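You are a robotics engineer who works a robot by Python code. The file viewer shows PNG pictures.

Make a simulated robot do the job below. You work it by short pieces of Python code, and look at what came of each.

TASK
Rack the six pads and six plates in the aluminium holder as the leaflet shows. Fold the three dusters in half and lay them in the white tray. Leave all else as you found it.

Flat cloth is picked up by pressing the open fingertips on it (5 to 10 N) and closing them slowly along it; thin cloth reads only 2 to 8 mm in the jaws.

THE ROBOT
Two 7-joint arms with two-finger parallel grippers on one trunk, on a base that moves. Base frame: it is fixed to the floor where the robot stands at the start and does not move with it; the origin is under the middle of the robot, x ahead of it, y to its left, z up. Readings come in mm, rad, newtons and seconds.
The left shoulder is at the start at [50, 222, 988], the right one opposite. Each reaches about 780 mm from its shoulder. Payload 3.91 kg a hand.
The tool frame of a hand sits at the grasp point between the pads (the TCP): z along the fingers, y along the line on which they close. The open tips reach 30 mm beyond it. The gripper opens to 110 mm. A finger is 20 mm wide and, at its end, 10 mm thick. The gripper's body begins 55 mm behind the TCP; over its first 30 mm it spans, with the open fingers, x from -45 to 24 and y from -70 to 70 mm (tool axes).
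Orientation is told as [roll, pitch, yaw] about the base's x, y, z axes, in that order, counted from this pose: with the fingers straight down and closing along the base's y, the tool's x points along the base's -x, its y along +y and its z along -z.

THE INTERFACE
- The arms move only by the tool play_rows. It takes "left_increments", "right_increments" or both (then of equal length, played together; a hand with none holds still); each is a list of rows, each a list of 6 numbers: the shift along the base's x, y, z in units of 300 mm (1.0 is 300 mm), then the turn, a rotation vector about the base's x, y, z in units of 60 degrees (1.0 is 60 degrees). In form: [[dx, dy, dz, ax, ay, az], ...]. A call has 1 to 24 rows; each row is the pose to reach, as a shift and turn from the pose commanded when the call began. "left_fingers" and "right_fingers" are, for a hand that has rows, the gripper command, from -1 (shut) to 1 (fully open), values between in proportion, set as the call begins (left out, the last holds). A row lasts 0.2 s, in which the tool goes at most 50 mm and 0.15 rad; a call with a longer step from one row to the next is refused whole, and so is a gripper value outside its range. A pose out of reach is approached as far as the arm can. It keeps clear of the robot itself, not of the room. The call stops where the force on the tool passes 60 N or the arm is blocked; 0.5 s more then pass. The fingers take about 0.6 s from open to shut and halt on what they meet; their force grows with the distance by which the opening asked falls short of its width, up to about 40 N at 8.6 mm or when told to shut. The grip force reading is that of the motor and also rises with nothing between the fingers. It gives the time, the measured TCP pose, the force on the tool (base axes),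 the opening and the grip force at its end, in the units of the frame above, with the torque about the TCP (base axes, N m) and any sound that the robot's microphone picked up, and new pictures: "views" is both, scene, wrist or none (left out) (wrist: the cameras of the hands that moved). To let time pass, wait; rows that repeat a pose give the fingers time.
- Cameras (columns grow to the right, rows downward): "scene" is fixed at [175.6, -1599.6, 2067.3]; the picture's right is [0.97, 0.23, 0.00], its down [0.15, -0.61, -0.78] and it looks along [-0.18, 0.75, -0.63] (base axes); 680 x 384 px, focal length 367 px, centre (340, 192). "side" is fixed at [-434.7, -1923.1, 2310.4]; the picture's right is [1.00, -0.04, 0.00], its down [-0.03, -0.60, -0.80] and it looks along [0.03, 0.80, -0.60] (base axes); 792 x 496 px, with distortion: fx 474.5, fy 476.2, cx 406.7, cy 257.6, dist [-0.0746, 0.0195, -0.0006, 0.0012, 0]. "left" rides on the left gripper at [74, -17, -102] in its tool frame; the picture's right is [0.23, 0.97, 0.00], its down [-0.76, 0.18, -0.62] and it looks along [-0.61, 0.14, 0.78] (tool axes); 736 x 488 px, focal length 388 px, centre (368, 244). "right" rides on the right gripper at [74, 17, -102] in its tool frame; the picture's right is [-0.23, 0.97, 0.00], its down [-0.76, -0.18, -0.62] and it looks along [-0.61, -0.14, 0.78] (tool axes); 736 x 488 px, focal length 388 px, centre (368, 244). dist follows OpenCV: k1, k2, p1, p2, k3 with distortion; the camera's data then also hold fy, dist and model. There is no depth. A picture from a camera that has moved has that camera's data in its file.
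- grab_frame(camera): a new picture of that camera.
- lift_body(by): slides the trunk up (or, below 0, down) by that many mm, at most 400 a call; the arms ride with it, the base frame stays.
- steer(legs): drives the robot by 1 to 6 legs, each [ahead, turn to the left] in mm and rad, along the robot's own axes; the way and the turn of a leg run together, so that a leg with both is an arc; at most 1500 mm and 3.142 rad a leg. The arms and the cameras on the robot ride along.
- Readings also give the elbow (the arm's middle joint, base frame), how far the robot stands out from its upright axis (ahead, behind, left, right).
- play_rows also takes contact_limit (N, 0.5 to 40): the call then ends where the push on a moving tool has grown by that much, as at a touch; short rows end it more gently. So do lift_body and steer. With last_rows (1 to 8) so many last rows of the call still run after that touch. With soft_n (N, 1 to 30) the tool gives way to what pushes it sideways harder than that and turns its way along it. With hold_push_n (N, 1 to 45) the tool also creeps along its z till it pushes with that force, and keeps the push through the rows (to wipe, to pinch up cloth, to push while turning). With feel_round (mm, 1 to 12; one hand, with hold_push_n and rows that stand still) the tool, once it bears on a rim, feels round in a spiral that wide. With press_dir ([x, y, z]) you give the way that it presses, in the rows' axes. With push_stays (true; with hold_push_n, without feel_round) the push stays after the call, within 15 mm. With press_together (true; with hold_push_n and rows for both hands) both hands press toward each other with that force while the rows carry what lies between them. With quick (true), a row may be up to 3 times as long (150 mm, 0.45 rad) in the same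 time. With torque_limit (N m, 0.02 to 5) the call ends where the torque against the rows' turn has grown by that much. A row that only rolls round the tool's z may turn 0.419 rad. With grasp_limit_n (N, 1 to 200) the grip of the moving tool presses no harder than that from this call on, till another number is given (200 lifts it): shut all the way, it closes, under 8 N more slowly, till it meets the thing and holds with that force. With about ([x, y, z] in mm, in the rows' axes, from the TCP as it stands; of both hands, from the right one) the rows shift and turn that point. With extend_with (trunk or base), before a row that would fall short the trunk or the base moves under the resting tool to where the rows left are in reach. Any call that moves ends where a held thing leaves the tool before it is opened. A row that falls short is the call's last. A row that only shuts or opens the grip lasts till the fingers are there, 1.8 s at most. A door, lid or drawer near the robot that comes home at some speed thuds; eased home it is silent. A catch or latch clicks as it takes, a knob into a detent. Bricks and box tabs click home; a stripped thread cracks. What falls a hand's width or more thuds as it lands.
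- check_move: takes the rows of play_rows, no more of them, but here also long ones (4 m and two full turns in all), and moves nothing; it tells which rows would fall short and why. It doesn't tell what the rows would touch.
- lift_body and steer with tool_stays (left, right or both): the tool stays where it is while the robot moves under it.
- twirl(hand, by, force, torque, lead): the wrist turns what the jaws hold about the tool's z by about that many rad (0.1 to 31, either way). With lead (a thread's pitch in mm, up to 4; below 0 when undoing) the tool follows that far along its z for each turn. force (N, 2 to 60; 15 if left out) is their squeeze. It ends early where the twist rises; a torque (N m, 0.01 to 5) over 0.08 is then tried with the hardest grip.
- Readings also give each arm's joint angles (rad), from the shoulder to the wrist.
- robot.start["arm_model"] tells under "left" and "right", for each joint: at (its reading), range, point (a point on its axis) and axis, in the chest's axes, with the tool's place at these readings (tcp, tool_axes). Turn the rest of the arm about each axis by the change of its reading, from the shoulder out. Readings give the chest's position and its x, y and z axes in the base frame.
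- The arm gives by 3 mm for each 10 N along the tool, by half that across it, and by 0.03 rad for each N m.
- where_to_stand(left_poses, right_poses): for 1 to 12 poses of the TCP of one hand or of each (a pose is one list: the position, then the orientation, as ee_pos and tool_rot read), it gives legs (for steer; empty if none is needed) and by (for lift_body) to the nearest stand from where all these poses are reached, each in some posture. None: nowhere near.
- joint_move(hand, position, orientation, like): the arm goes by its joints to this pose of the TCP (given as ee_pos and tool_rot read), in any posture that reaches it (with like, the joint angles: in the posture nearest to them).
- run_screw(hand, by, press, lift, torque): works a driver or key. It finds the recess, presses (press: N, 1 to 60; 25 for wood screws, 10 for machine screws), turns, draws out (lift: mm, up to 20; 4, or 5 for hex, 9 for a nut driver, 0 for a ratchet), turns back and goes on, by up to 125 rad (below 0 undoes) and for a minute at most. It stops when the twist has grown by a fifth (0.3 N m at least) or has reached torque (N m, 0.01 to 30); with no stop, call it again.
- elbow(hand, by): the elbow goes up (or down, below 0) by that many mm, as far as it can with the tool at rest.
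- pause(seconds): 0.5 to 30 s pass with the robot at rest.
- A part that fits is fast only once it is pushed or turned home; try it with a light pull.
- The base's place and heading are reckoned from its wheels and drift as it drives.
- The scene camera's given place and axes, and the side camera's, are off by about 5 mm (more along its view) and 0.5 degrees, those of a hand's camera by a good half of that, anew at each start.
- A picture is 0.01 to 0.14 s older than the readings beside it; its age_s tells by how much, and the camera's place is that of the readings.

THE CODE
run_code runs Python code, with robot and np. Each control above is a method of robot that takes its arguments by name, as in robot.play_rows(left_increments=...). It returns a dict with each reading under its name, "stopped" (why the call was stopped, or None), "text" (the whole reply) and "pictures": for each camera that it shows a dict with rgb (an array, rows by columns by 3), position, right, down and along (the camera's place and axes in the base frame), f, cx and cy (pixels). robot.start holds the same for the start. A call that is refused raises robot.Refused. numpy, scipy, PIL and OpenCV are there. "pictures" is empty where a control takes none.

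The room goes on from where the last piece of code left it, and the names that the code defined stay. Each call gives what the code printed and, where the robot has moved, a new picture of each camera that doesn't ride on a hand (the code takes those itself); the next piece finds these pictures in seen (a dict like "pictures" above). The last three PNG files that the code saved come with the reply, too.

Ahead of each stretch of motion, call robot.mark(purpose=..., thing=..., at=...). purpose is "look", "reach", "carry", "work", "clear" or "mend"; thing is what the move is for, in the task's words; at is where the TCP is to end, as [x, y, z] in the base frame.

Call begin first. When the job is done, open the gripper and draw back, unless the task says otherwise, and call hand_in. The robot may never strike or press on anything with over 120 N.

Request:
begin()

```text
The code runs in /workdir/runs/start0.
t: 0.0
left_ee_pos: [350.8, 199.1, 969.4]
left_tool_rot: [0.0, 0.002, 0.0]
left_ft_force: [0.0, 0.0, 0.0]
left_torque: [0.0, 0.0, 0.0]
left_finger_gap: 109.9
left_finger_force: 0.1
left_joint angles: [2.257, 0.906, -1.775, 2.014, 2.094, -1.703, 1.1]
left_elbow: [207.0, 444.0, 1111.0]
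right_ee_pos: [309.2, -145.2, 1032.5]
right_tool_rot: [0.0, 0.0, 0.0]
right_ft_force: [0.0, 0.0, 0.0]
right_torque: [0.0, 0.0, 0.0]
right_finger_gap: 109.9
right_finger_force: 0.0
right_joint angles: [2.477, 0.731, -1.775, 1.967, -0.799, 1.703, -1.923]
right_elbow: [198.0, -406.0, 1170.0]
trunk travel left (down, up): [-230.0, 252.0]
robot x, y, heading: [2.5, 4.8, 0.003]
stands out: [400.0, 290.0, 510.0, 470.0]
chest position: [0.0, -0.0, 988.4]
chest axes: [[1.0, 0.0, 0.0], [0.0, 1.0, 0.0], [0.0, 0.0, 1.0]]
at 0 s; pictures: scene, side
```

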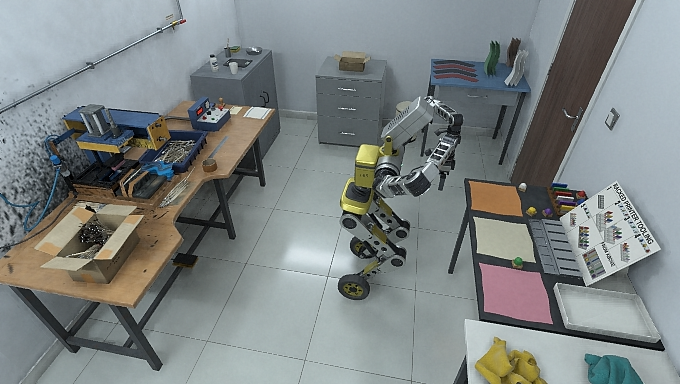

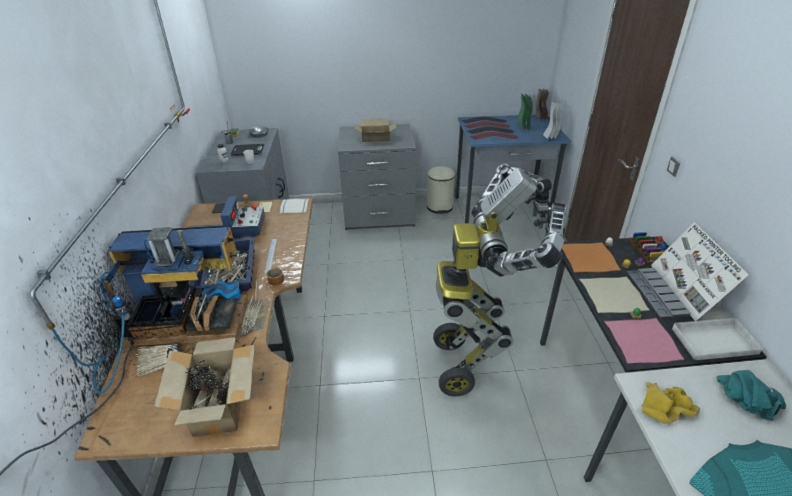

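```python
from PIL import Image
import cv2, json
print(robot.start.keys())
print(robot.start['pictures'].keys())
def save(p,name,box=None,s=1):
    im=Image.fromarray(p['rgb'] if isinstance(p,dict) else p)
    if box: im=im.crop(box)
    if s!=1: im=im.resize((int(im.width*s),int(im.height*s)),Image.LANCZOS)
    im.save(name)
P=robot.start['pictures']
for k,v in P.items():
    print(k,{a:b for a,b in v.items() if a!='rgb'})
save(P['scene'],'a.png',(440,150,680,384),4.5)
save(P['side'],'b.png',(540,200,792,420),4.5)
print(json.dumps(robot.start['arm_model'],default=str))
r=robot.grab_frame(camera='right')
print(r.keys())
l=robot.grab_frame(camera='left')
Image.fromarray(np.vstack([l['pictures']['left']['rgb'],r['pictures']['right']['rgb']])).save('c.png')
```

```text
dict_keys(['stopped', 'text', 't', 'left_ee_pos', 'left_tool_rot', 'left_ft_force', 'left_torque', 'left_finger_gap', 'left_finger_force', 'left_joint angles', 'left_elbow', 'right_ee_pos', 'right_tool_rot', 'right_ft_force', 'right_torque', 'right_finger_gap', 'right_finger_force', 'right_joint angles', 'right_elbow', 'trunk travel left (down, up)', 'robot x, y, heading', 'stands out', 'chest position', 'chest axes', 'pictures', 'arm_model'])
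dict_keys(['scene', 'right', 'left', 'side'])
scene {'position': array([  175.6, -1599.6,  2067.3]), 'right': array([0.9729, 0.2313, 0.    ]), 'down': array([ 0.146 , -0.6142, -0.7755]), 'along': array([-0.1794,  0.7545, -0.6313]), 'f': 367.4, 'cx': 340.0, 'cy': 192.0, 'age_s': 0.129}
right {'position': array([ 236. , -128.4, 1135.5]), 'right': array([0.2283, 0.9736, 0.0011]), 'down': array([ 0.7607, -0.1791,  0.6239]), 'along': array([ 0.6077, -0.1416, -0.7815]), 'f': 387.6, 'cx': 368.0, 'cy': 244.0, 'age_s': 0.108}
left {'position': array([ 277.1,  182.3, 1071.2]), 'right': array([-0.2266,  0.974 ,  0.0013]), 'down': array([0.7618, 0.1764, 0.6232]), 'along': array([ 0.6068,  0.1422, -0.7821]), 'f': 387.6, 'cx': 368.0, 'cy': 244.0, 'age_s': 0.117}
side {'position': array([ -434.7, -1923.1,  2310.4]), 'right': array([ 0.9991, -0.0435,  0.    ]), 'down': array([-0.0261, -0.5995, -0.8   ]), 'along': array([ 0.0348,  0.7992, -0.6   ]), 'f': 474.5, 'cx': 406.7, 'cy': 257.6, 'fy': 476.2, 'dist': array([-0.0746,  0.0195, -0.0006,  0.0012,  0.    ]), 'model': 'radial', 'age_s': 0.109}
{"left": {"at": [2.25741, 0.90548, -1.77517, 2.01324, 2.09527, -1.70431, 1.09938], "range": [[-1.15192, 2.96706], [-0.40143, 2.56563], [-2.56563, 2.56563], [0.03491, 2.51327], [-2.86234, 2.86234], [-2.00713, 2.00713], [-3.00197, 3.00197]], "point": [[50.0, 157.8, 0.0], [50.0, 222.2, 0.0], [92.6, 292.5, 34.9], [206.6, 444.3, 123.1], [262.9, 371.9, 145.2], [351.1, 199.0, 171.0], [351.0, 199.0, 116.0]], "axis": [[0.0, -1.0, 0.0], [-0.634, 0.0, 0.7734], [-0.4774, -0.7867, -0.3913], [0.4973, 0.1253, -0.8585], [-0.4502, 0.8831, -0.1319], [-0.891, -0.4541, 0.0009], [0.0013, -0.0006, 1.0]], "slides": [false, false, false, false, false, false, false], "tcp": [350.8, 199.1, -19.0], "tool_axes": [[-1.0, 0.0001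, 0.0013], [0.0001, 1.0, 0.0006], [-0.0013, 0.0006, -1.0]]}, "right": {"at": [2.47697, 0.73147, -1.77552, 1.96786, -0.79971, 1.70362, -1.92248], "range": [[-1.15192, 2.96706], [-0.40143, 2.56563], [-2.56563, 2.56563], [0.03491, 2.51327], [-2.86234, 2.86234], [-2.00713, 2.00713], [-3.00197, 3.00197]], "point": [[50.0, -157.8, 0.0], [50.0, -222.2, 0.0], [91.0, -281.9, 52.3], [197.9, -406.4, 182.1], [242.2, -327.4, 208.2], [309.2, -145.2, 234.1], [309.2, -145.2, 179.1]], "axis": [[0.0, -1.0, 0.0], [0.7871, 0.0, -0.6168], [0.4591, -0.6679, 0.5858], [-0.6869, 0.1513, 0.7108], [0.3421, 0.9303, 0.1325], [-0.9386, 0.3451, 0.0], [0.0001, 0.0001, -1.0]], "slides": [false, false, false, false, false, false, false], "tcp": [309.2, -145.2, 44.1], "tool_axes": [[-1.0, 0.0006, -0.0001], [0.0006, 1.0, 0.0001], [0.0001, 0.0001, -1.0]]}}
dict_keys(['stopped', 'text', 'taken', 'pictures'])
at 0 s; pictures: a.png, b.png, c.png
```

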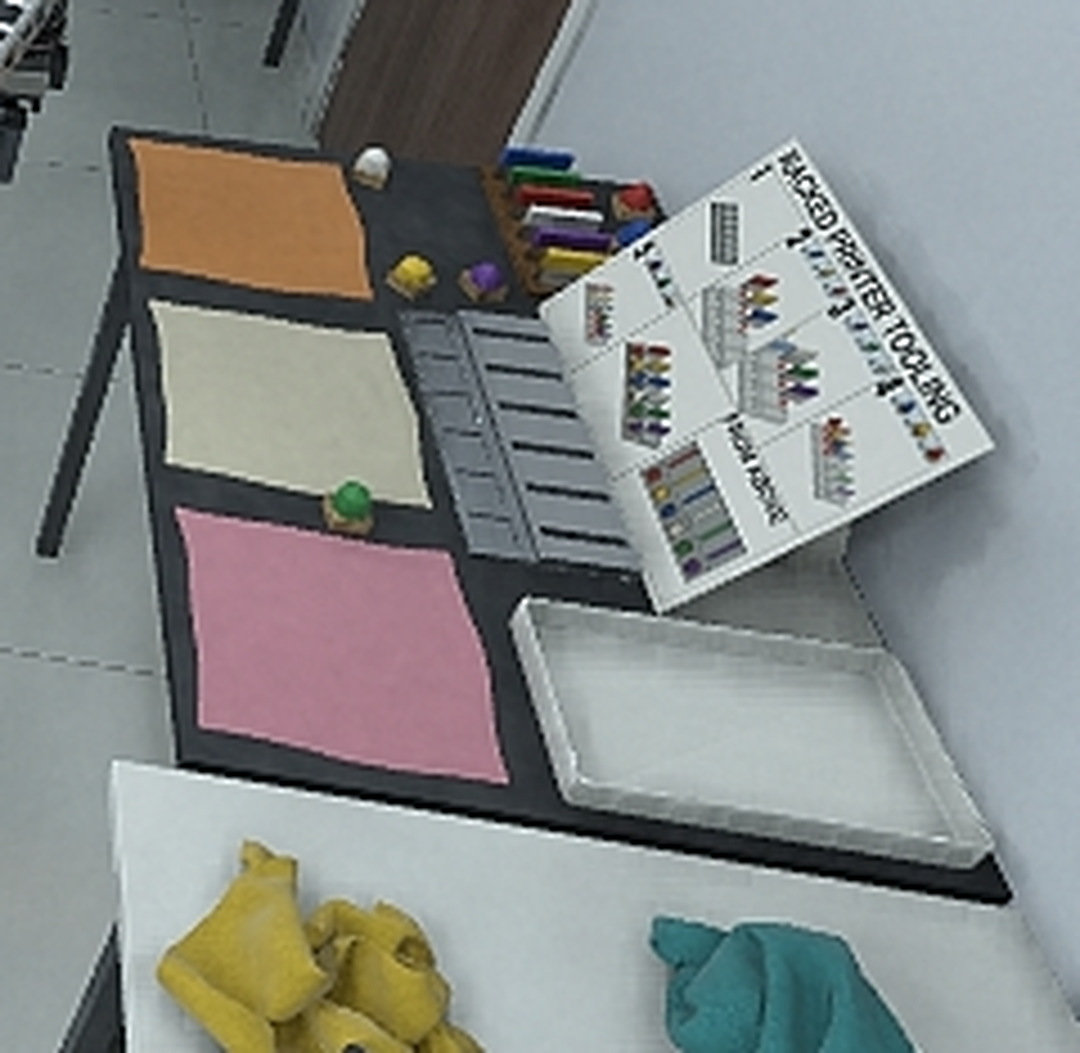

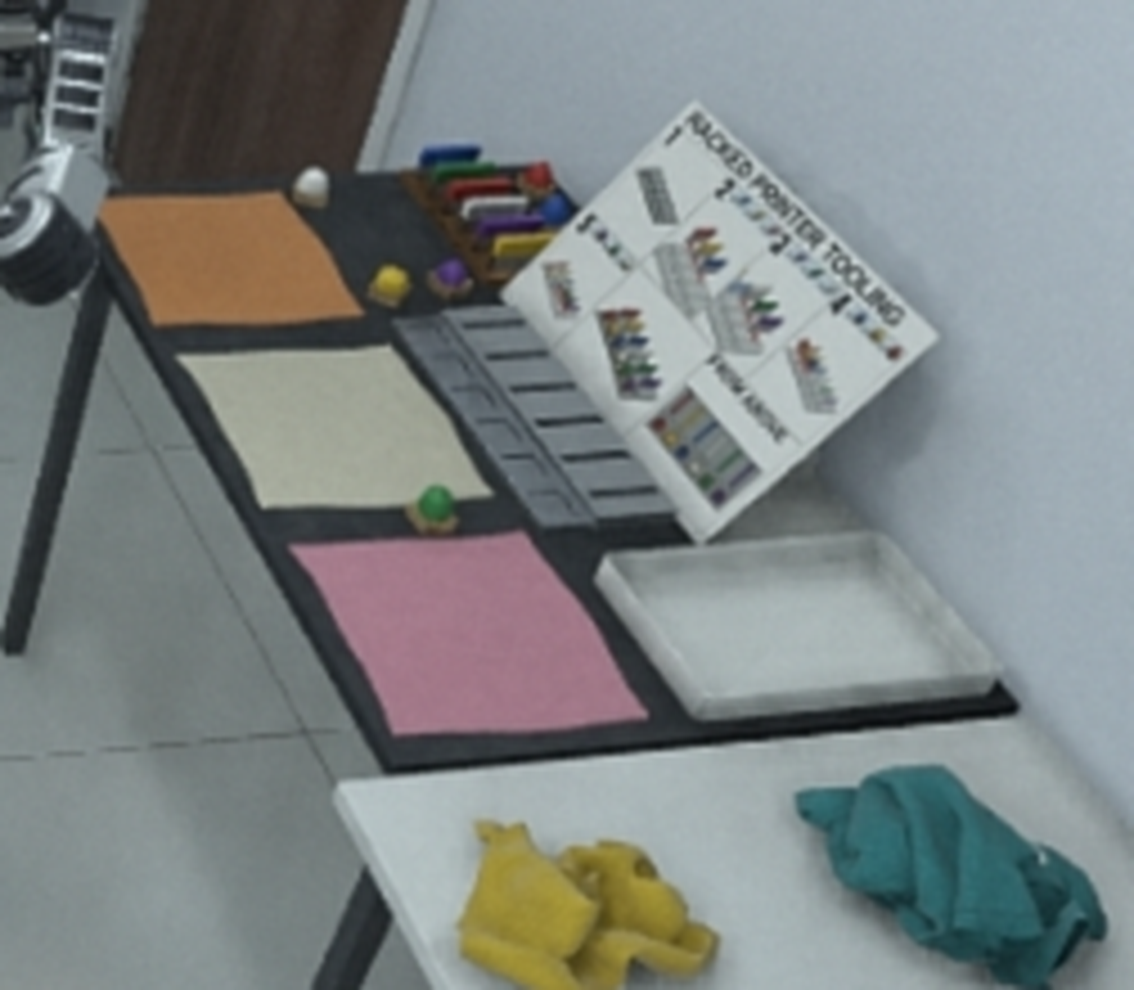

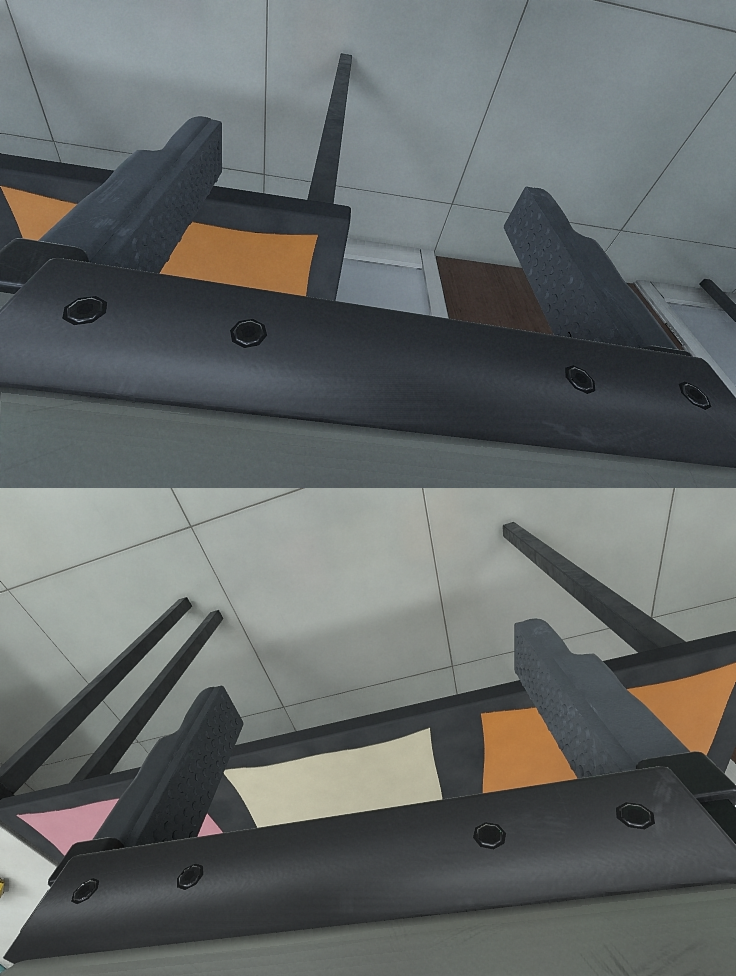

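```python
def ray(p,u,v):
    fx=p['f'];fy=p.get('fy',fx)
    if 'dist' in p:
        K=np.array([[fx,0,p['cx']],[0,fy,p['cy']],[0,0,1]])
        x,y=cv2.undistortPoints(np.array([[[u,v]]],float),K,np.array(p['dist'],float))[0,0]
    else: x=(u-p['cx'])/fx;y=(v-p['cy'])/fy
    d=np.array(p['along'])+x*np.array(p['right'])+y*np.array(p['down'])
    return np.array(p['position'],float),d/np.linalg.norm(d)
def onz(p,u,v,z):
    o,d=ray(p,u,v);return o+d*(z-o[2])/d[2]
def proj(p,X):
    X=np.atleast_2d(np.array(X,float))-np.array(p['position'])
    x=X@p['right'];y=X@p['down'];z=X@p['along'];x=x/z;y=y/z
    if 'dist' in p:
        k1,k2,p1,p2,k3=p['dist'];r2=x*x+y*y;s=1+k1*r2+k2*r2**2+k3*r2**3
        x,y=x*s+2*p1*x*y+p2*(r2+2*x*x),y*s+p1*(r2+2*y*y)+2*p2*x*y
    return np.stack([p['cx']+p['f']*x,p['cy']+p.get('fy',p['f'])*y],1)
def tri(*obs):
    A=np.zeros((3,3));b=np.zeros(3);R=[]
    for p,u,v in obs:
        o,d=ray(p,u,v);M=np.eye(3)-np.outer(d,d);A+=M;b+=M@o;R.append((o,M))
    X=np.linalg.solve(A,b)
    return X,[round(float(np.linalg.norm(M@(X-o))),1) for o,M in R]
np.set_printoptions(precision=1,suppress=True,linewidth=160)
A=lambda x,y:(P['scene'],440+x/4.5,150+y/4.5)
B=lambda x,y:(P['side'],540+x/4.5,200+y/4.5)
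pairs={'pink near R':((198,724),(392,733)),'pink far R':((509,783),(648,717)),'pink near L':((176,508),(291,546)),'pink far L':((451,551),(526,533)),
'cream near L':((149,301),(177,356)),'cream far L':((388,335),(391,346)),'cream near R':((166,463),(263,507)),'cream far R':((433,507),(493,496)),
'orange near R':((143,263),(155,325)),'orange far R':((374,299),(364,315)),'orange far L':((338,164),(280,192)),
'table near R':((178,762),(386,770)),'table far R':((1012,893),(1018,705)),
'leaf TL':((795,138),(693,99)),'leaf TR':((996,446),(941,336)),'leaf BR':((660,612),(701,543)),'leaf BL':((539,306),(502,293)),
'holder near L':((398,312),(392,319)),'holder near R':((469,554),(541,526)),
'white pad':((373,165),(312,184)),'yellow pad':((412,272),(390,281)),'purple':((486,277),(452,273)),'green':((351,499),(435,501)),'red':((636,197),(539,174)),'blue':((634,233),(555,208)),
'tray near L':((525,598),(611,553)),'tray near R':((579,785),(703,697)),'tray far L':((890,648),(879,533)),'tray far R':((992,843),(1000,668)),
'blue plate near':((504,150),(421,150)),'blue plate far':((573,156),(479,148)),'yellow plate near':((541,251),(495,238))}
for k,(a,b) in pairs.items():
    print(k,*tri(A(*a),B(*b)))
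```

```text
pink near R [ 531.9 -679.1  806.3] [2.8, 2.8]
pink far R [ 779.1 -680.7  811.7] [2.4, 2.4]
pink near L [ 524.2 -441.1  813. ] [2.8, 2.8]
pink far L [ 773.5 -437.6  814.9] [3.3, 3.3]
cream near L [ 513.2 -131.4  804.3] [2.1, 2.1]
cream far L [ 763.7 -128.9  806.2] [1.6, 1.6]
cream near R [ 518.5 -380.4  809.6] [2.8, 2.8]
cream far R [ 770.2 -375.1  806.4] [2.3, 2.3]
orange near R [509.3 -68.1 801.7] [4.9, 4.9]
orange far R [759.3 -65.9 801.5] [1.8, 1.8]
orange far L [747.7 171.6 808.7] [2.5, 2.5]
table near R [ 516.4 -711.7  793.8] [2.3, 2.3]
table far R [1142.3 -694.6  816.4] [2.1, 2.1]
leaf TL [1082.7  -32.7 1064. ] [0.9, 0.9]
leaf TR [1085.  -471.5 1082.2] [0.3, 0.3]
leaf BR [ 943.  -471.1  821.2] [1.4, 1.4]
leaf BL [926.8 -55.1 818.2] [1.1, 1.1]
holder near L [775.5 -97.2 816.9] [0.5, 0.5]
holder near R [ 785.6 -441.5  823.5] [0.2, 0.2]
white pad [785.2 169.  818.8] [0.3, 0.3]
yellow pad [796.3 -36.6 825.6] [0.7, 0.7]
purple [873.2 -30.9 829.7] [0.3, 0.3]
green [ 680.7 -412.7  838.2] [1.5, 1.5]
red [1070.2  156.3  833.7] [0.5, 0.5]
blue [1038.8   61.7  850.6] [0.4, 0.4]
tray near L [ 803.7 -522.8  865.9] [1.3, 1.3]
tray near R [ 821.5 -686.1  838.5] [0.1, 0.1]
tray far L [1106.9 -496.7  852.6] [3.0, 3.0]
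tray far R [1117.9 -677.7  851.1] [2.5, 2.5]
blue plate near [926.8 191.2 850.6] [0.2, 0.2]
blue plate far [1002.   191.3  853.3] [1.6, 1.6]
yellow plate near [918.1 -20.4 869.7] [0.8, 0.8]
at 0 s; pictures: none, as the robot has not moved
```

```python
def avg(cam,n=8):
    ps=[robot.grab_frame(camera=cam)['pictures'][cam] for i in range(n)]
    q=dict(ps[0]);q['rgb']=np.mean([p['rgb'].astype(float) for p in ps],0).round().astype(np.uint8);return q
sc=avg('scene');sd=avg('side')
def rect(p,O,ex,ey,w,h,s=1):
    # O origin, ex, ey unit axes; w,h in mm; s px/mm
    xs,ys=np.meshgrid(np.arange(int(w*s))/s,np.arange(int(h*s))/s)
    X=np.array(O)+xs[...,None]*np.array(ex)+ys[...,None]*np.array(ey)
    uv=proj(p,X.reshape(-1,3)).reshape(xs.shape+(2,)).astype(np.float32)-0.5
    return cv2.remap(p['rgb'],uv[...,0],uv[...,1],cv2.INTER_CUBIC)
def quad(p,pts,w,h):
    H=cv2.getPerspectiveTransform(np.float32([[0,0],[w,0],[w,h],[0,h]]),np.float32(pts)-0.5)
    return cv2.warpPerspective(p['rgb'],H,(w,h),flags=cv2.INTER_CUBIC|cv2.WARP_INVERSE_MAP)
ks=['leaf TL','leaf TR','leaf BR','leaf BL']
a=quad(sc,[A(*pairs[k][0])[1:] for k in ks],840,594);b=quad(sd,[B(*pairs[k][1])[1:] for k in ks],840,594)
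Image.fromarray(np.vstack([a,b])).save('a.png')
save(sd,'b.png',(400,150,600,410),4)
a=rect(sc,[1200,300,805],[0,-1,0],[-1,0,0],1100,750,1);b=rect(sd,[1200,300,805],[0,-1,0],[-1,0,0],1100,750,1)
Image.fromarray(np.vstack([a,b])).save('c.png')
```

```text
at 0 s; pictures: a.png, b.png, c.png
```

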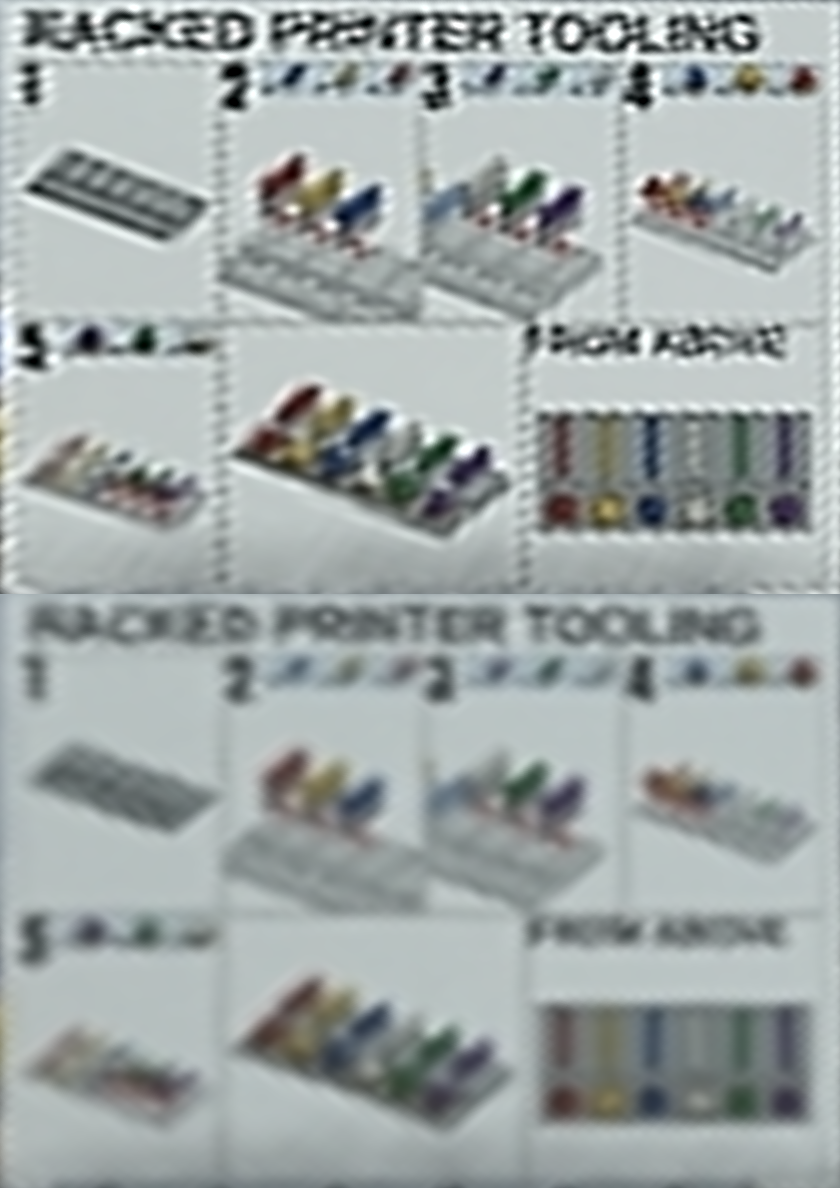

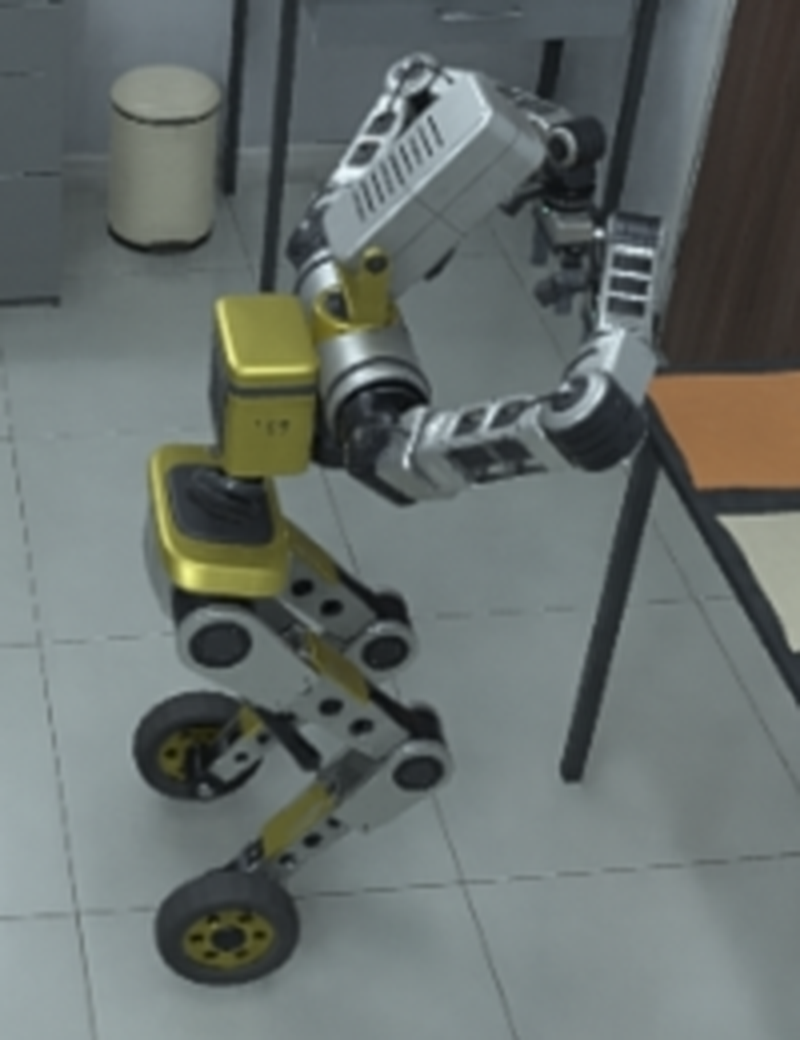

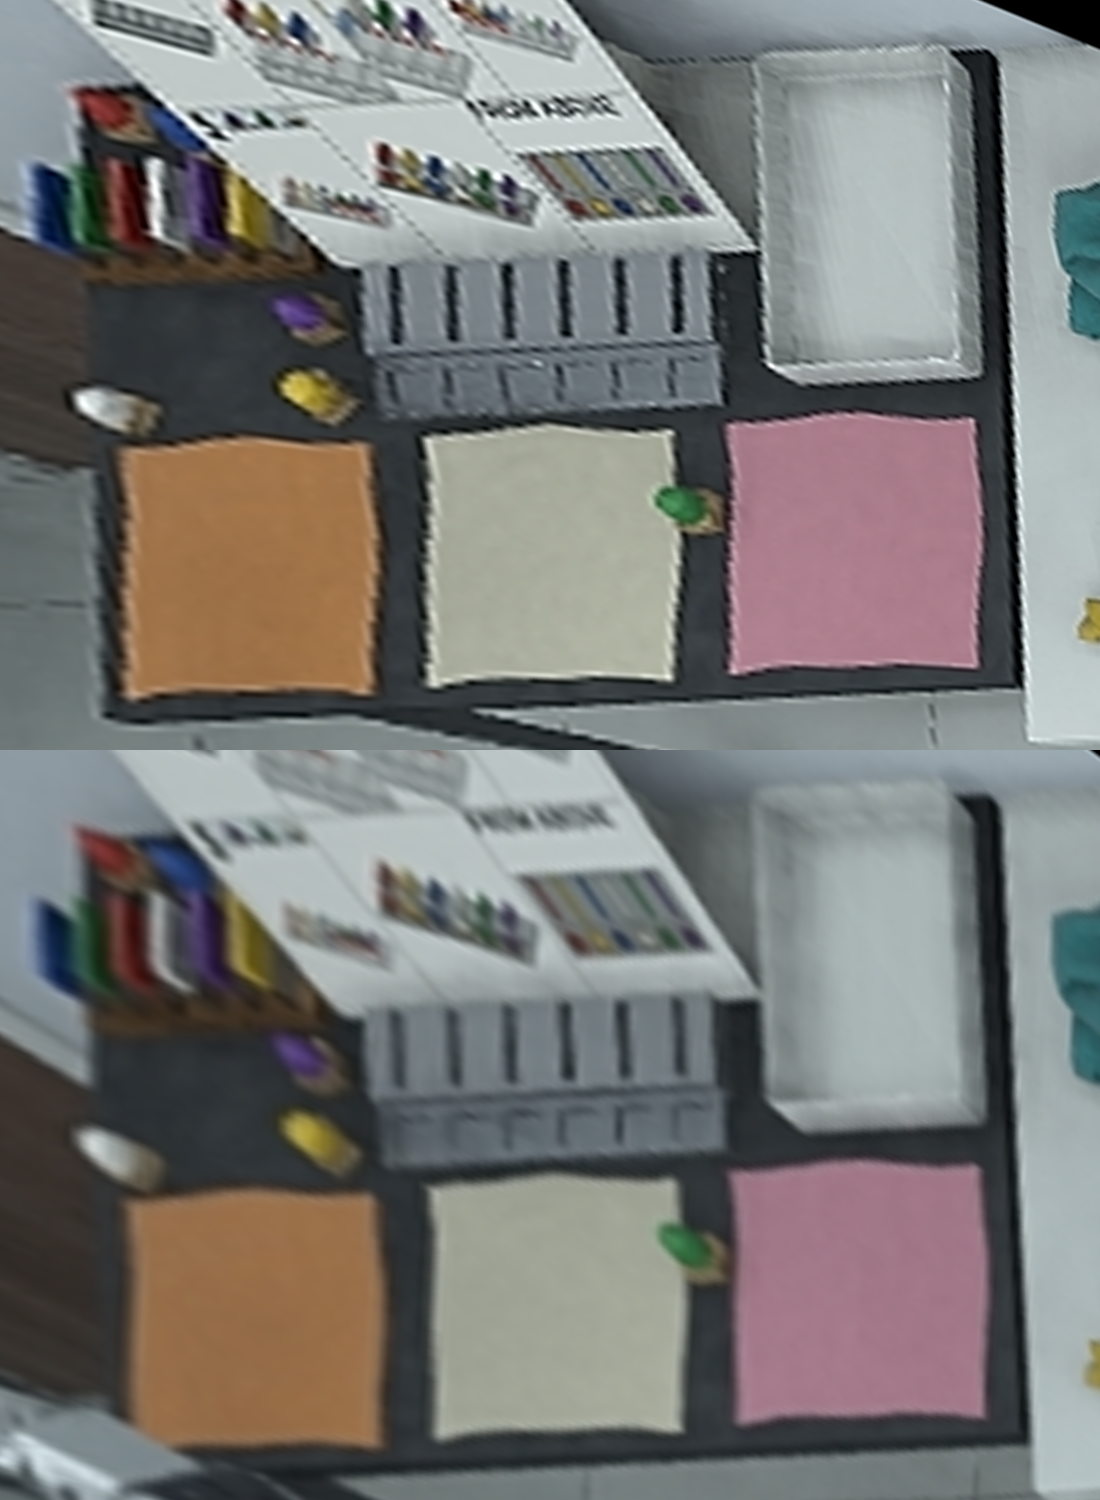

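```python
save(sc,'a.png',(320,85,480,310),4.5)
poses=[[1070,150,840,0,0,0],[960,190,860,0,0,0],[900,-412,870,0,0,0],[815,-412,850,0,0,0],[785,160,840,0,0,0],[900,-125,940,0,0,0]]
r=robot.where_to_stand(left_poses=poses,right_poses=[[685,-410,840,0,0,0]])
print(r['text'])
r=robot.where_to_stand(left_poses=poses)
print(r['text'])
```

```text
legs: None
by: None
legs: [[0.0, -0.38], [403.9, 0.0], [0.0, -0.667]]
by: -100.0
at 0 s; pictures: scene, side, a.png
```

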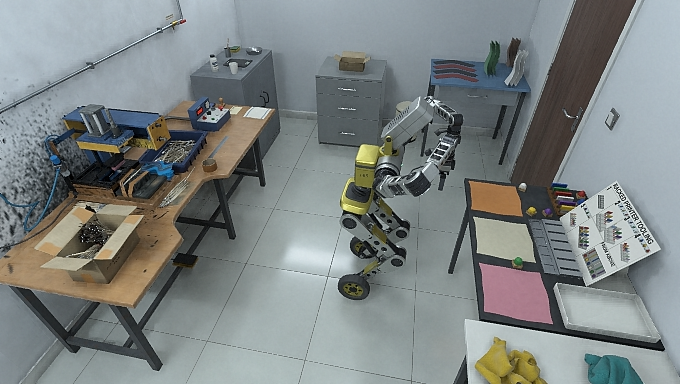

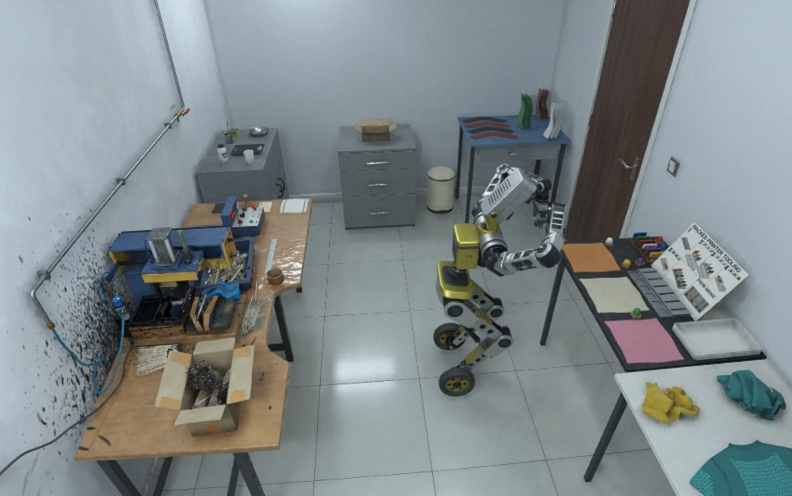

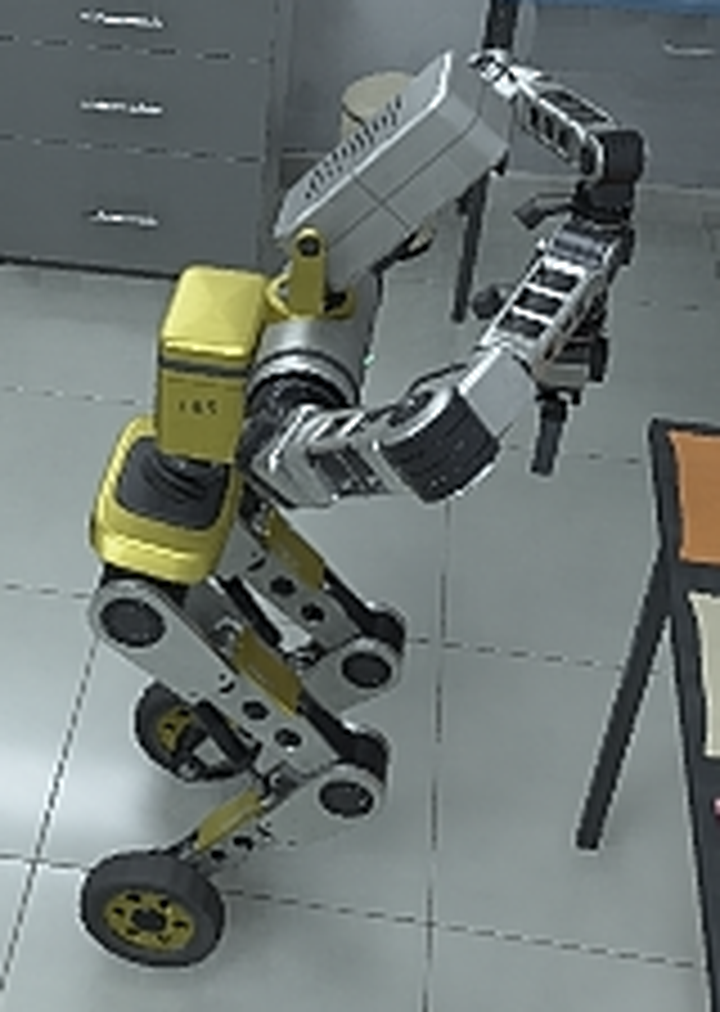

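```python
A2=lambda x,y:(sc,320+x/4.5,85+y/4.5)
B2=lambda x,y:(sd,400+x/4,150+y/4)
for k,(a,b) in {'R knee':((346,797),(419,768)),'L knee':((366,667),(385,649)),'R hip':((133,620),(218,643)),'R wheel':((150,920),(228,938)),'pelvis front R':((205,572),(283,585)),'pelvis rear R':((100,555),(175,585)),'pack bottom front':((238,458),(308,470)),'neck':((308,243),(375,263)),'head top':((448,56),(476,76)),'head front':((508,150),(548,150)),'table leg foot':((587,848),(571,778))}.items():
    print(k,*tri(A2(*a),B2(*b)))
from scipy.spatial.transform import Rotation as Rot
from scipy.optimize import least_squares
AM=robot.start['arm_model']
def fk(h,q,pts=False):
    m=AM[h];R=np.eye(3);t=np.zeros(3);out=[]
    for i in range(7):
        a=np.array(m['axis'][i]);p=np.array(m['point'][i])
        out.append(R@p+t)
        Ri=Rot.from_rotvec(a/np.linalg.norm(a)*(q[i]-m['at'][i])).as_matrix()
        t=t+R@(p-Ri@p);R=R@Ri
    T=R@np.array(m['tcp'])+t;RR=R@np.array(m['tool_axes']).T
    return (T,RR,out) if pts else (T,RR)
R0=np.diag([-1.,1,-1])
def rpy2R(r): return Rot.from_euler('xyz',r).as_matrix()@R0
def R2rpy(R): return Rot.from_matrix(R@R0.T).as_euler('xyz')
def ik(h,pos,rpy,base,q0=None):
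    # base = (x,y,heading,chestz)
    Rb=Rot.from_euler('z',base[2]).as_matrix()
    p=Rb.T@(np.array(pos,float)-[base[0],base[1],base[3]]);R=Rb.T@rpy2R(rpy)
    rg=np.array(AM[h]['range']);q0=np.array(AM[h]['at'] if q0 is None else q0)
    q0=np.clip(q0,rg[:,0]+0.06,rg[:,1]-0.06)
    def f(q):
        T,RR=fk(h,q);return np.r_[T-p,200*Rot.from_matrix(RR@R.T).as_rotvec(),0.3*(q-q0)]
    s=least_squares(f,q0,bounds=(rg[:,0]+0.05,rg[:,1]-0.05))
    return s.x,np.linalg.norm(s.fun[:6])
for base in [(400,-150,0.03,988),(450,-150,0.03,988),(450,-150,-0.3,988),(420,-120,-0.5,988)]:
    print(base)
    for p in poses:
        q,e=ik('left',p[:3],[0,0,0.03],base);print('  ',p[:3],np.round(q,2).tolist(),round(e,1))
```

```text
R knee [ 174.  -169.8  408.5] [2.3, 2.3]
L knee [174.5  71.8 403.6] [4.2, 4.2]
R hip [-113.5 -156.2  643.2] [4.8, 4.8]
R wheel [ -70.7 -196.1   99.9] [5.6, 5.6]
pelvis front R [ -31.7 -129.2  715.5] [5.5, 5.5]
pelvis rear R [-166.4 -109.5  700.8] [3.6, 3.6]
pack bottom front [ -6.6 -89.3 866.7] [4.4, 4.4]
neck [  49.   -73.4 1154.9] [4.3, 4.3]
head top [ 164.8   24.  1338.2] [0.9, 0.9]
head front [ 237.3  -52.3 1281.4] [0.5, 0.5]
table leg foot [549.4 167.    2.8] [1.1, 1.1]
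(400, -150, 0.03, 988)
   [1070, 150, 840] [1.65, 0.16, -1.69, 0.14, 1.68, -1.52, -0.02] 33.1
   [960, 190, 860] [1.86, 0.66, -1.94, 1.0, 1.86, -1.54, 0.3] 0.0
   [900, -412, 870] [1.72, -0.35, -1.57, 0.86, 1.69, -1.31, 1.21] 93.0
   [815, -412, 850] [1.7, -0.35, -1.57, 1.06, 1.69, -1.35, 1.41] 70.4
   [785, 160, 840] [2.04, 1.15, -1.98, 1.98, 1.75, -1.52, 0.78] 0.0
   [900, -125, 940] [2.0, 0.11, -1.79, 1.12, 2.03, -1.61, 0.97] 0.0
(450, -150, 0.03, 988)
   [1070, 150, 840] [1.71, 0.27, -1.92, 0.36, 1.91, -1.58, 0.07] 0.0
   [960, 190, 860] [1.94, 0.84, -1.95, 1.33, 1.83, -1.53, 0.44] 0.0
   [900, -412, 870] [1.74, -0.35, -1.57, 0.97, 1.72, -1.35, 1.32] 78.6
   [815, -412, 850] [1.73, -0.35, -1.57, 1.19, 1.71, -1.36, 1.54] 63.3
   [785, 160, 840] [2.08, 1.3, -1.98, 2.18, 1.73, -1.56, 0.85] 0.0
   [900, -125, 940] [2.06, 0.21, -1.78, 1.4, 2.05, -1.57, 1.14] 0.0
(450, -150, -0.3, 988)
   [1070, 150, 840] [1.92, 1.01, -2.02, 1.11, 1.8, -1.52, 0.38] 0.0
   [960, 190, 860] [2.11, 1.44, -1.97, 1.65, 1.65, -1.7, 0.54] 0.0
   [900, -412, 870] [1.73, -0.35, -1.57, 0.57, 1.7, -1.66, 1.26] 0.7
   [815, -412, 850] [1.9, -0.27, -1.85, 1.05, 2.03, -1.42, 1.58] 0.0
   [785, 160, 840] [2.07, 1.93, -1.78, 2.39, 1.65, -1.87, 0.82] 0.0
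   [900, -125, 940] [2.15, 0.68, -1.85, 1.76, 2.02, -1.58, 1.35] 0.0
(420, -120, -0.5, 988)
   [1070, 150, 840] [2.01, 1.24, -2.05, 1.17, 1.72, -1.57, 0.42] 0.0
   [960, 190, 860] [2.1, 1.66, -1.86, 1.69, 1.55, -1.82, 0.56] 0.0
   [900, -412, 870] [1.81, -0.18, -1.89, 0.58, 2.0, -1.58, 1.25] 0.0
   [815, -412, 850] [1.87, -0.09, -1.89, 1.05, 2.01, -1.44, 1.6] 0.0
   [785, 160, 840] [2.04, 2.13, -1.68, 2.42, 1.63, -1.95, 0.85] 0.0
   [900, -125, 940] [2.18, 0.85, -1.9, 1.78, 1.98, -1.64, 1.4] 0.0
at 0 s; pictures: none, as the robot has not moved
```

```python
LP=[[1070,150,835],[1070,150,930],[1040,50,835],[960,190,860],[900,-412,860],[900,-412,940],[815,-412,850],[815,-412,930],[785,160,835],[796,-45,835],[900,-125,940]]
RP=[[685,-410,835],[815,-355,850],[815,-355,930]]
for base in [(420,-150,-0.4,988),(420,-150,-0.5,988),(420,-180,-0.4,988),(420,-130,-0.6,988),(400,-150,-0.5,988),(420,-170,-0.5,988)]:
    out=[]
    for h,PP in (('left',LP),('right',RP)):
        rg=np.array(AM[h]['range'])
        for p in PP:
            q,e=ik(h,p,[0,0,0.03],base);m=np.minimum(q-rg[:,0],rg[:,1]-q);out.append((round(e),round(m.min(),2),int(m.argmin())))
    print(base,[(a,float(b),c) for a,b,c in out])
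```

```text
(420, -150, -0.4, 988) [(0, 0.48, 5), (0, 0.26, 5), (0, 0.51, 5), (0, 0.26, 5), (0, 0.18, 1), (0, 0.07, 1), (0, 0.27, 1), (0, 0.25, 1), (0, 0.12, 5), (0, 0.15, 3), (0, 0.38, 5), (0, 0.35, 3), (0, 0.61, 6), (0, 0.5, 5)]
(420, -150, -0.5, 988) [(0, 0.44, 5), (0, 0.21, 5), (0, 0.47, 5), (0, 0.16, 5), (0, 0.39, 1), (0, 0.33, 1), (0, 0.42, 1), (0, 0.4, 1), (0, 0.06, 5), (0, 0.07, 3), (0, 0.34, 5), (0, 0.44, 3), (0, 0.54, 6), (0, 0.48, 6)]
(420, -180, -0.4, 988) [(0, 0.47, 5), (0, 0.26, 5), (0, 0.49, 5), (0, 0.24, 5), (0, 0.34, 1), (0, 0.29, 1), (0, 0.39, 1), (0, 0.37, 1), (0, 0.1, 5), (0, 0.12, 3), (0, 0.35, 5), (0, 0.34, 3), (0, 0.62, 1), (0, 0.52, 5)]
(420, -130, -0.6, 988) [(0, 0.38, 5), (0, 0.13, 5), (0, 0.41, 5), (0, 0.1, 5), (0, 0.49, 1), (0, 0.35, 5), (0, 0.5, 1), (0, 0.46, 5), (0, 0.05, 5), (6, 0.05, 3), (0, 0.31, 5), (0, 0.55, 3), (0, 0.42, 6), (0, 0.37, 6)]
(400, -150, -0.5, 988) [(0, 0.46, 5), (0, 0.24, 5), (0, 0.48, 5), (0, 0.2, 5), (0, 0.36, 1), (0, 0.28, 1), (0, 0.43, 1), (0, 0.4, 1), (0, 0.08, 5), (0, 0.14, 3), (0, 0.34, 5), (0, 0.52, 3), (0, 0.48, 6), (0, 0.43, 6)]
(420, -170, -0.5, 988) [(0, 0.43, 5), (0, 0.21, 5), (0, 0.45, 5), (0, 0.15, 5), (0, 0.48, 1), (0, 0.37, 5), (0, 0.49, 1), (0, 0.48, 1), (0, 0.05, 5), (0, 0.05, 3), (0, 0.31, 5), (0, 0.43, 3), (0, 0.51, 1), (0, 0.5, 5)]
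at 0 s; pictures: none, as the robot has not moved
```

```python
def drive_sim(s,legs):
    x,y,h=s
    for a,t in legs:
        c=a*np.sinc(t/2/np.pi);x+=c*np.cos(h+t/2);y+=c*np.sin(h+t/2);h+=t
    return np.array([x,y,h])
s0=robot.start['robot x, y, heading'];goal=np.array([400,-170,-0.4])
f=lambda v:(drive_sim(s0,[[100,v[0]],[v[1],v[2]]])-goal)*[1,1,300]
v=least_squares(f,[-.5,330,.1]).x;legs=[[100,float(v[0])],[float(v[1]),float(v[2])]];print(legs)
robot.mark(purpose='reach',thing='the plates and the aluminium holder',at=[800,-125,969])
S=robot.steer(legs=legs)
print(S['text'])
def cam(h): return robot.grab_frame(camera=h)['pictures'][h]
L1=avg('left',3);R1=avg('right',3)
def show(p,name,s=1.5,box=None):
    im=Image.fromarray(p['rgb'])
    if box: im=im.crop(box)
    im=im.resize((int(im.width*s),int(im.height*s)),Image.LANCZOS);im.save(name)
show(L1,'a.png');show(R1,'b.png')
```

```text
[[100, -0.5227575469343643], [337.12187740705053, 0.11975754693436426]]
t: 7.8
left_ee_pos: [723.7, -107.9, 969.2]
left_tool_rot: [0.0, 0.002, -0.433]
left_ft_force: [-0.2, -0.9, -0.9]
left_torque: [0.1, 0.0, -0.11]
left_finger_gap: 109.9
left_finger_force: 0.0
left_joint angles: [2.257, 0.904, -1.775, 2.014, 2.094, -1.703, 1.1]
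left_elbow: [696.0, 175.0, 1111.0]
right_ee_pos: [542.0, -402.9, 1032.4]
right_tool_rot: [0.0, 0.0, -0.433]
right_ft_force: [-2.0, -0.4, -1.1]
right_torque: [0.06, -0.21, -0.03]
right_finger_gap: 109.9
right_finger_force: 0.0
right_joint angles: [2.477, 0.731, -1.775, 1.967, -0.801, 1.703, -1.923]
right_elbow: [331.0, -593.0, 1170.0]
trunk travel left (down, up): [-230.0, 252.0]
robot x, y, heading: [323.8, -143.1, -0.434]
stands out: [400.0, 290.0, 510.0, 470.0]
chest position: [321.9, -141.3, 988.4]
chest axes: [[0.9079, -0.4192, 0.0], [0.4192, 0.9079, 0.0], [0.0, 0.0, 1.0]]
stops so far: 1
stopped in leg 2: the robot was blocked (the scanner: something stands in the base's way); the commanded pose is now the measured one
at 8 s; pictures: scene, side, a.png, b.png
```

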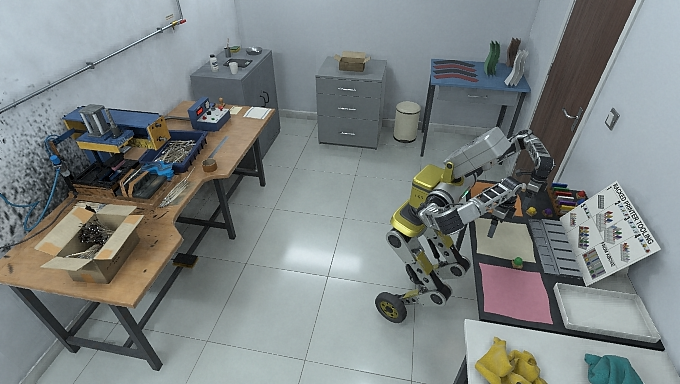

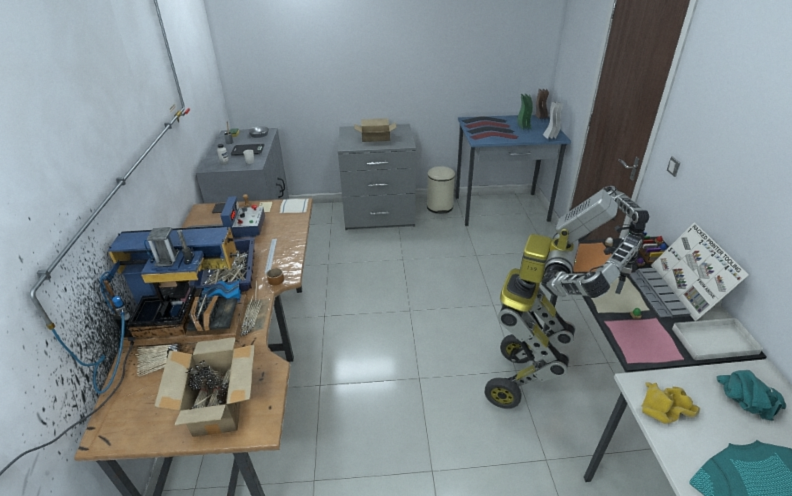

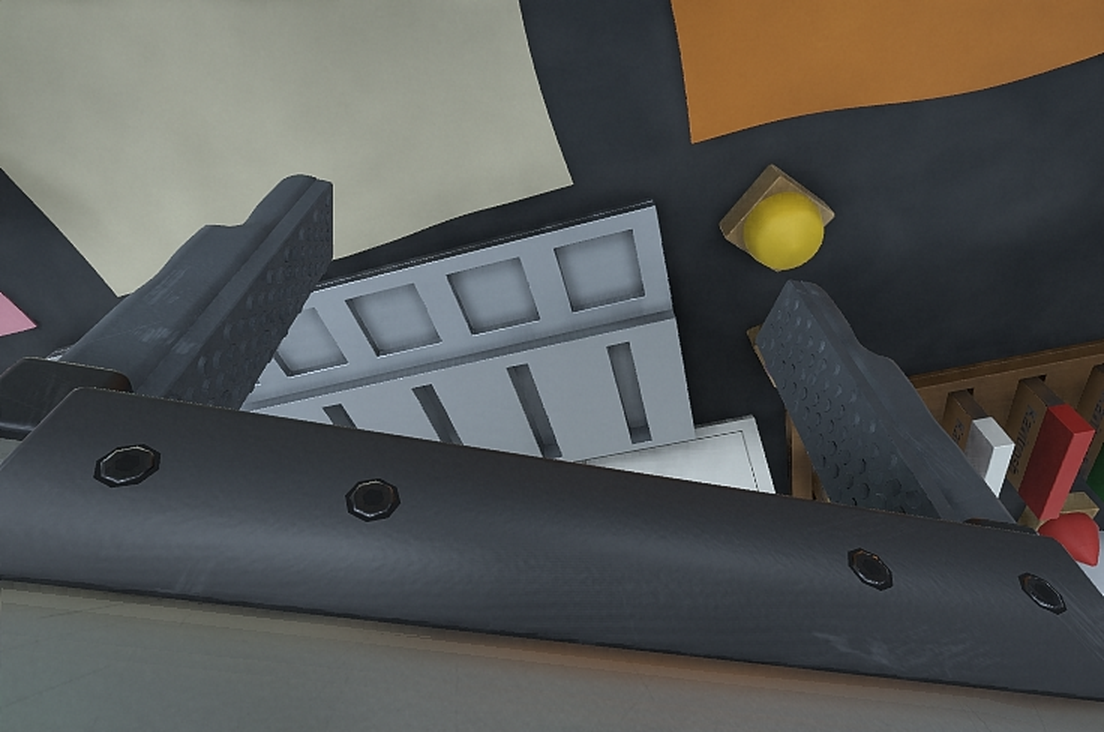

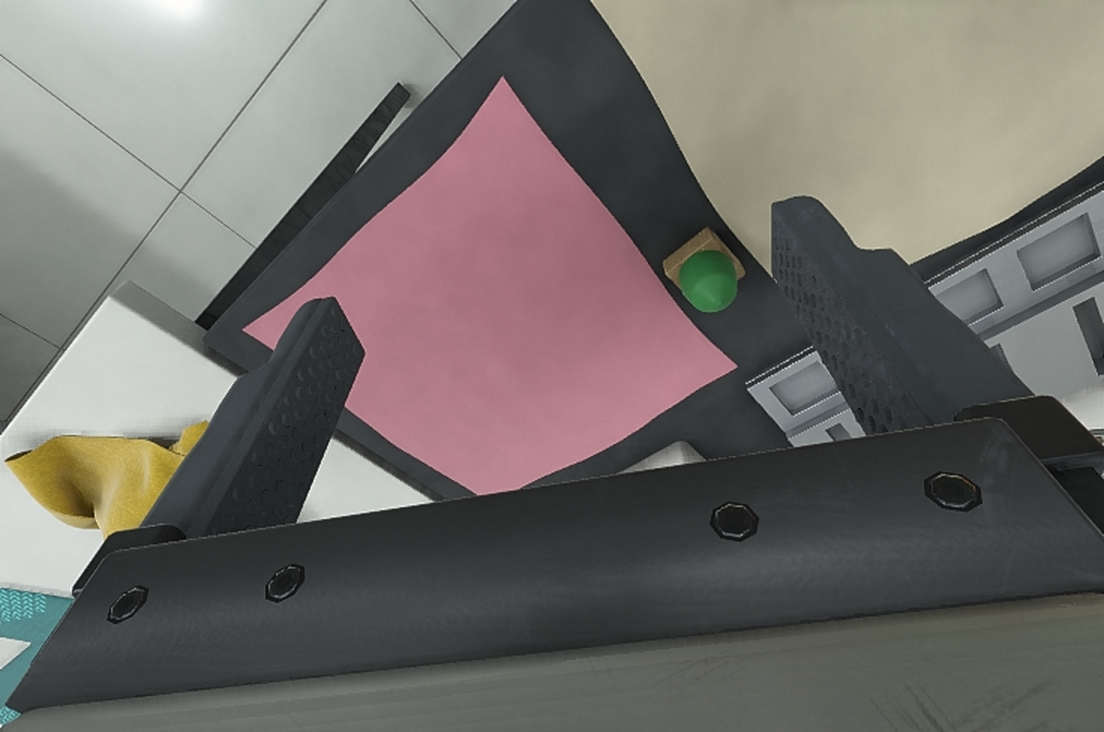

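```python
def stand(lp=None,rp=None):
    kw={}
    if lp: kw['left_poses']=[list(map(float,p))+[0,0,0.03] if len(p)==3 else list(map(float,p)) for p in lp]
    if rp: kw['right_poses']=[list(map(float,p))+[0,0,0.03] if len(p)==3 else list(map(float,p)) for p in rp]
    r=robot.where_to_stand(**kw)
    if r['legs'] is None: return None
    return np.round(drive_sim(S['robot x, y, heading'],r['legs']),2).tolist(),r['by']
for x in (850,900,950,1000,1050):
    print(x,stand([[x,-20,850]],[[x,-460,850]]))
print('all',stand(LP))
print('plates',stand([[960,190,860],[960,-20,860],[900,-412,860],[900,-412,940],[900,-125,940]]))
for p in LP: print(p,stand([p]))
sd=avg('side',4);sc=avg('scene',4)
show(sd,'a.png',4,(470,200,680,430));show(sc,'b.png',5,(360,160,560,350))
```

```text
850 ([391.85, -174.64, -0.17], -100.0)
900 ([391.85, -174.64, 0.09], -100.0)
950 ([391.85, -174.64, 0.09], -100.0)
1000 None
1050 None
all None
plates ([360.36, -242.7, -0.96], -100.0)
[1070, 150, 835] ([707.29, 505.75, -0.96], 0.0)
[1070, 150, 930] ([707.29, 505.75, -0.96], 100.0)
[1040, 50, 835] ([391.85, -174.64, -0.43], -100.0)
[960, 190, 860] ([391.85, -174.64, -0.43], -100.0)
[900, -412, 860] ([396.89, -342.21, -0.43], -100.0)
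[900, -412, 940] ([297.01, -378.78, -0.7], 100.0)
[815, -412, 850] ([297.01, -378.78, -0.43], 0.0)
[815, -412, 930] ([297.01, -378.78, -0.43], 0.0)
[785, 160, 835] ([323.8, -143.1, -0.43], 0.0)
[796, -45, 835] ([323.8, -143.1, -0.43], 0.0)
[900, -125, 940] ([323.8, -143.1, -0.43], 100.0)
at 8 s; pictures: scene, side, a.png, b.png
```

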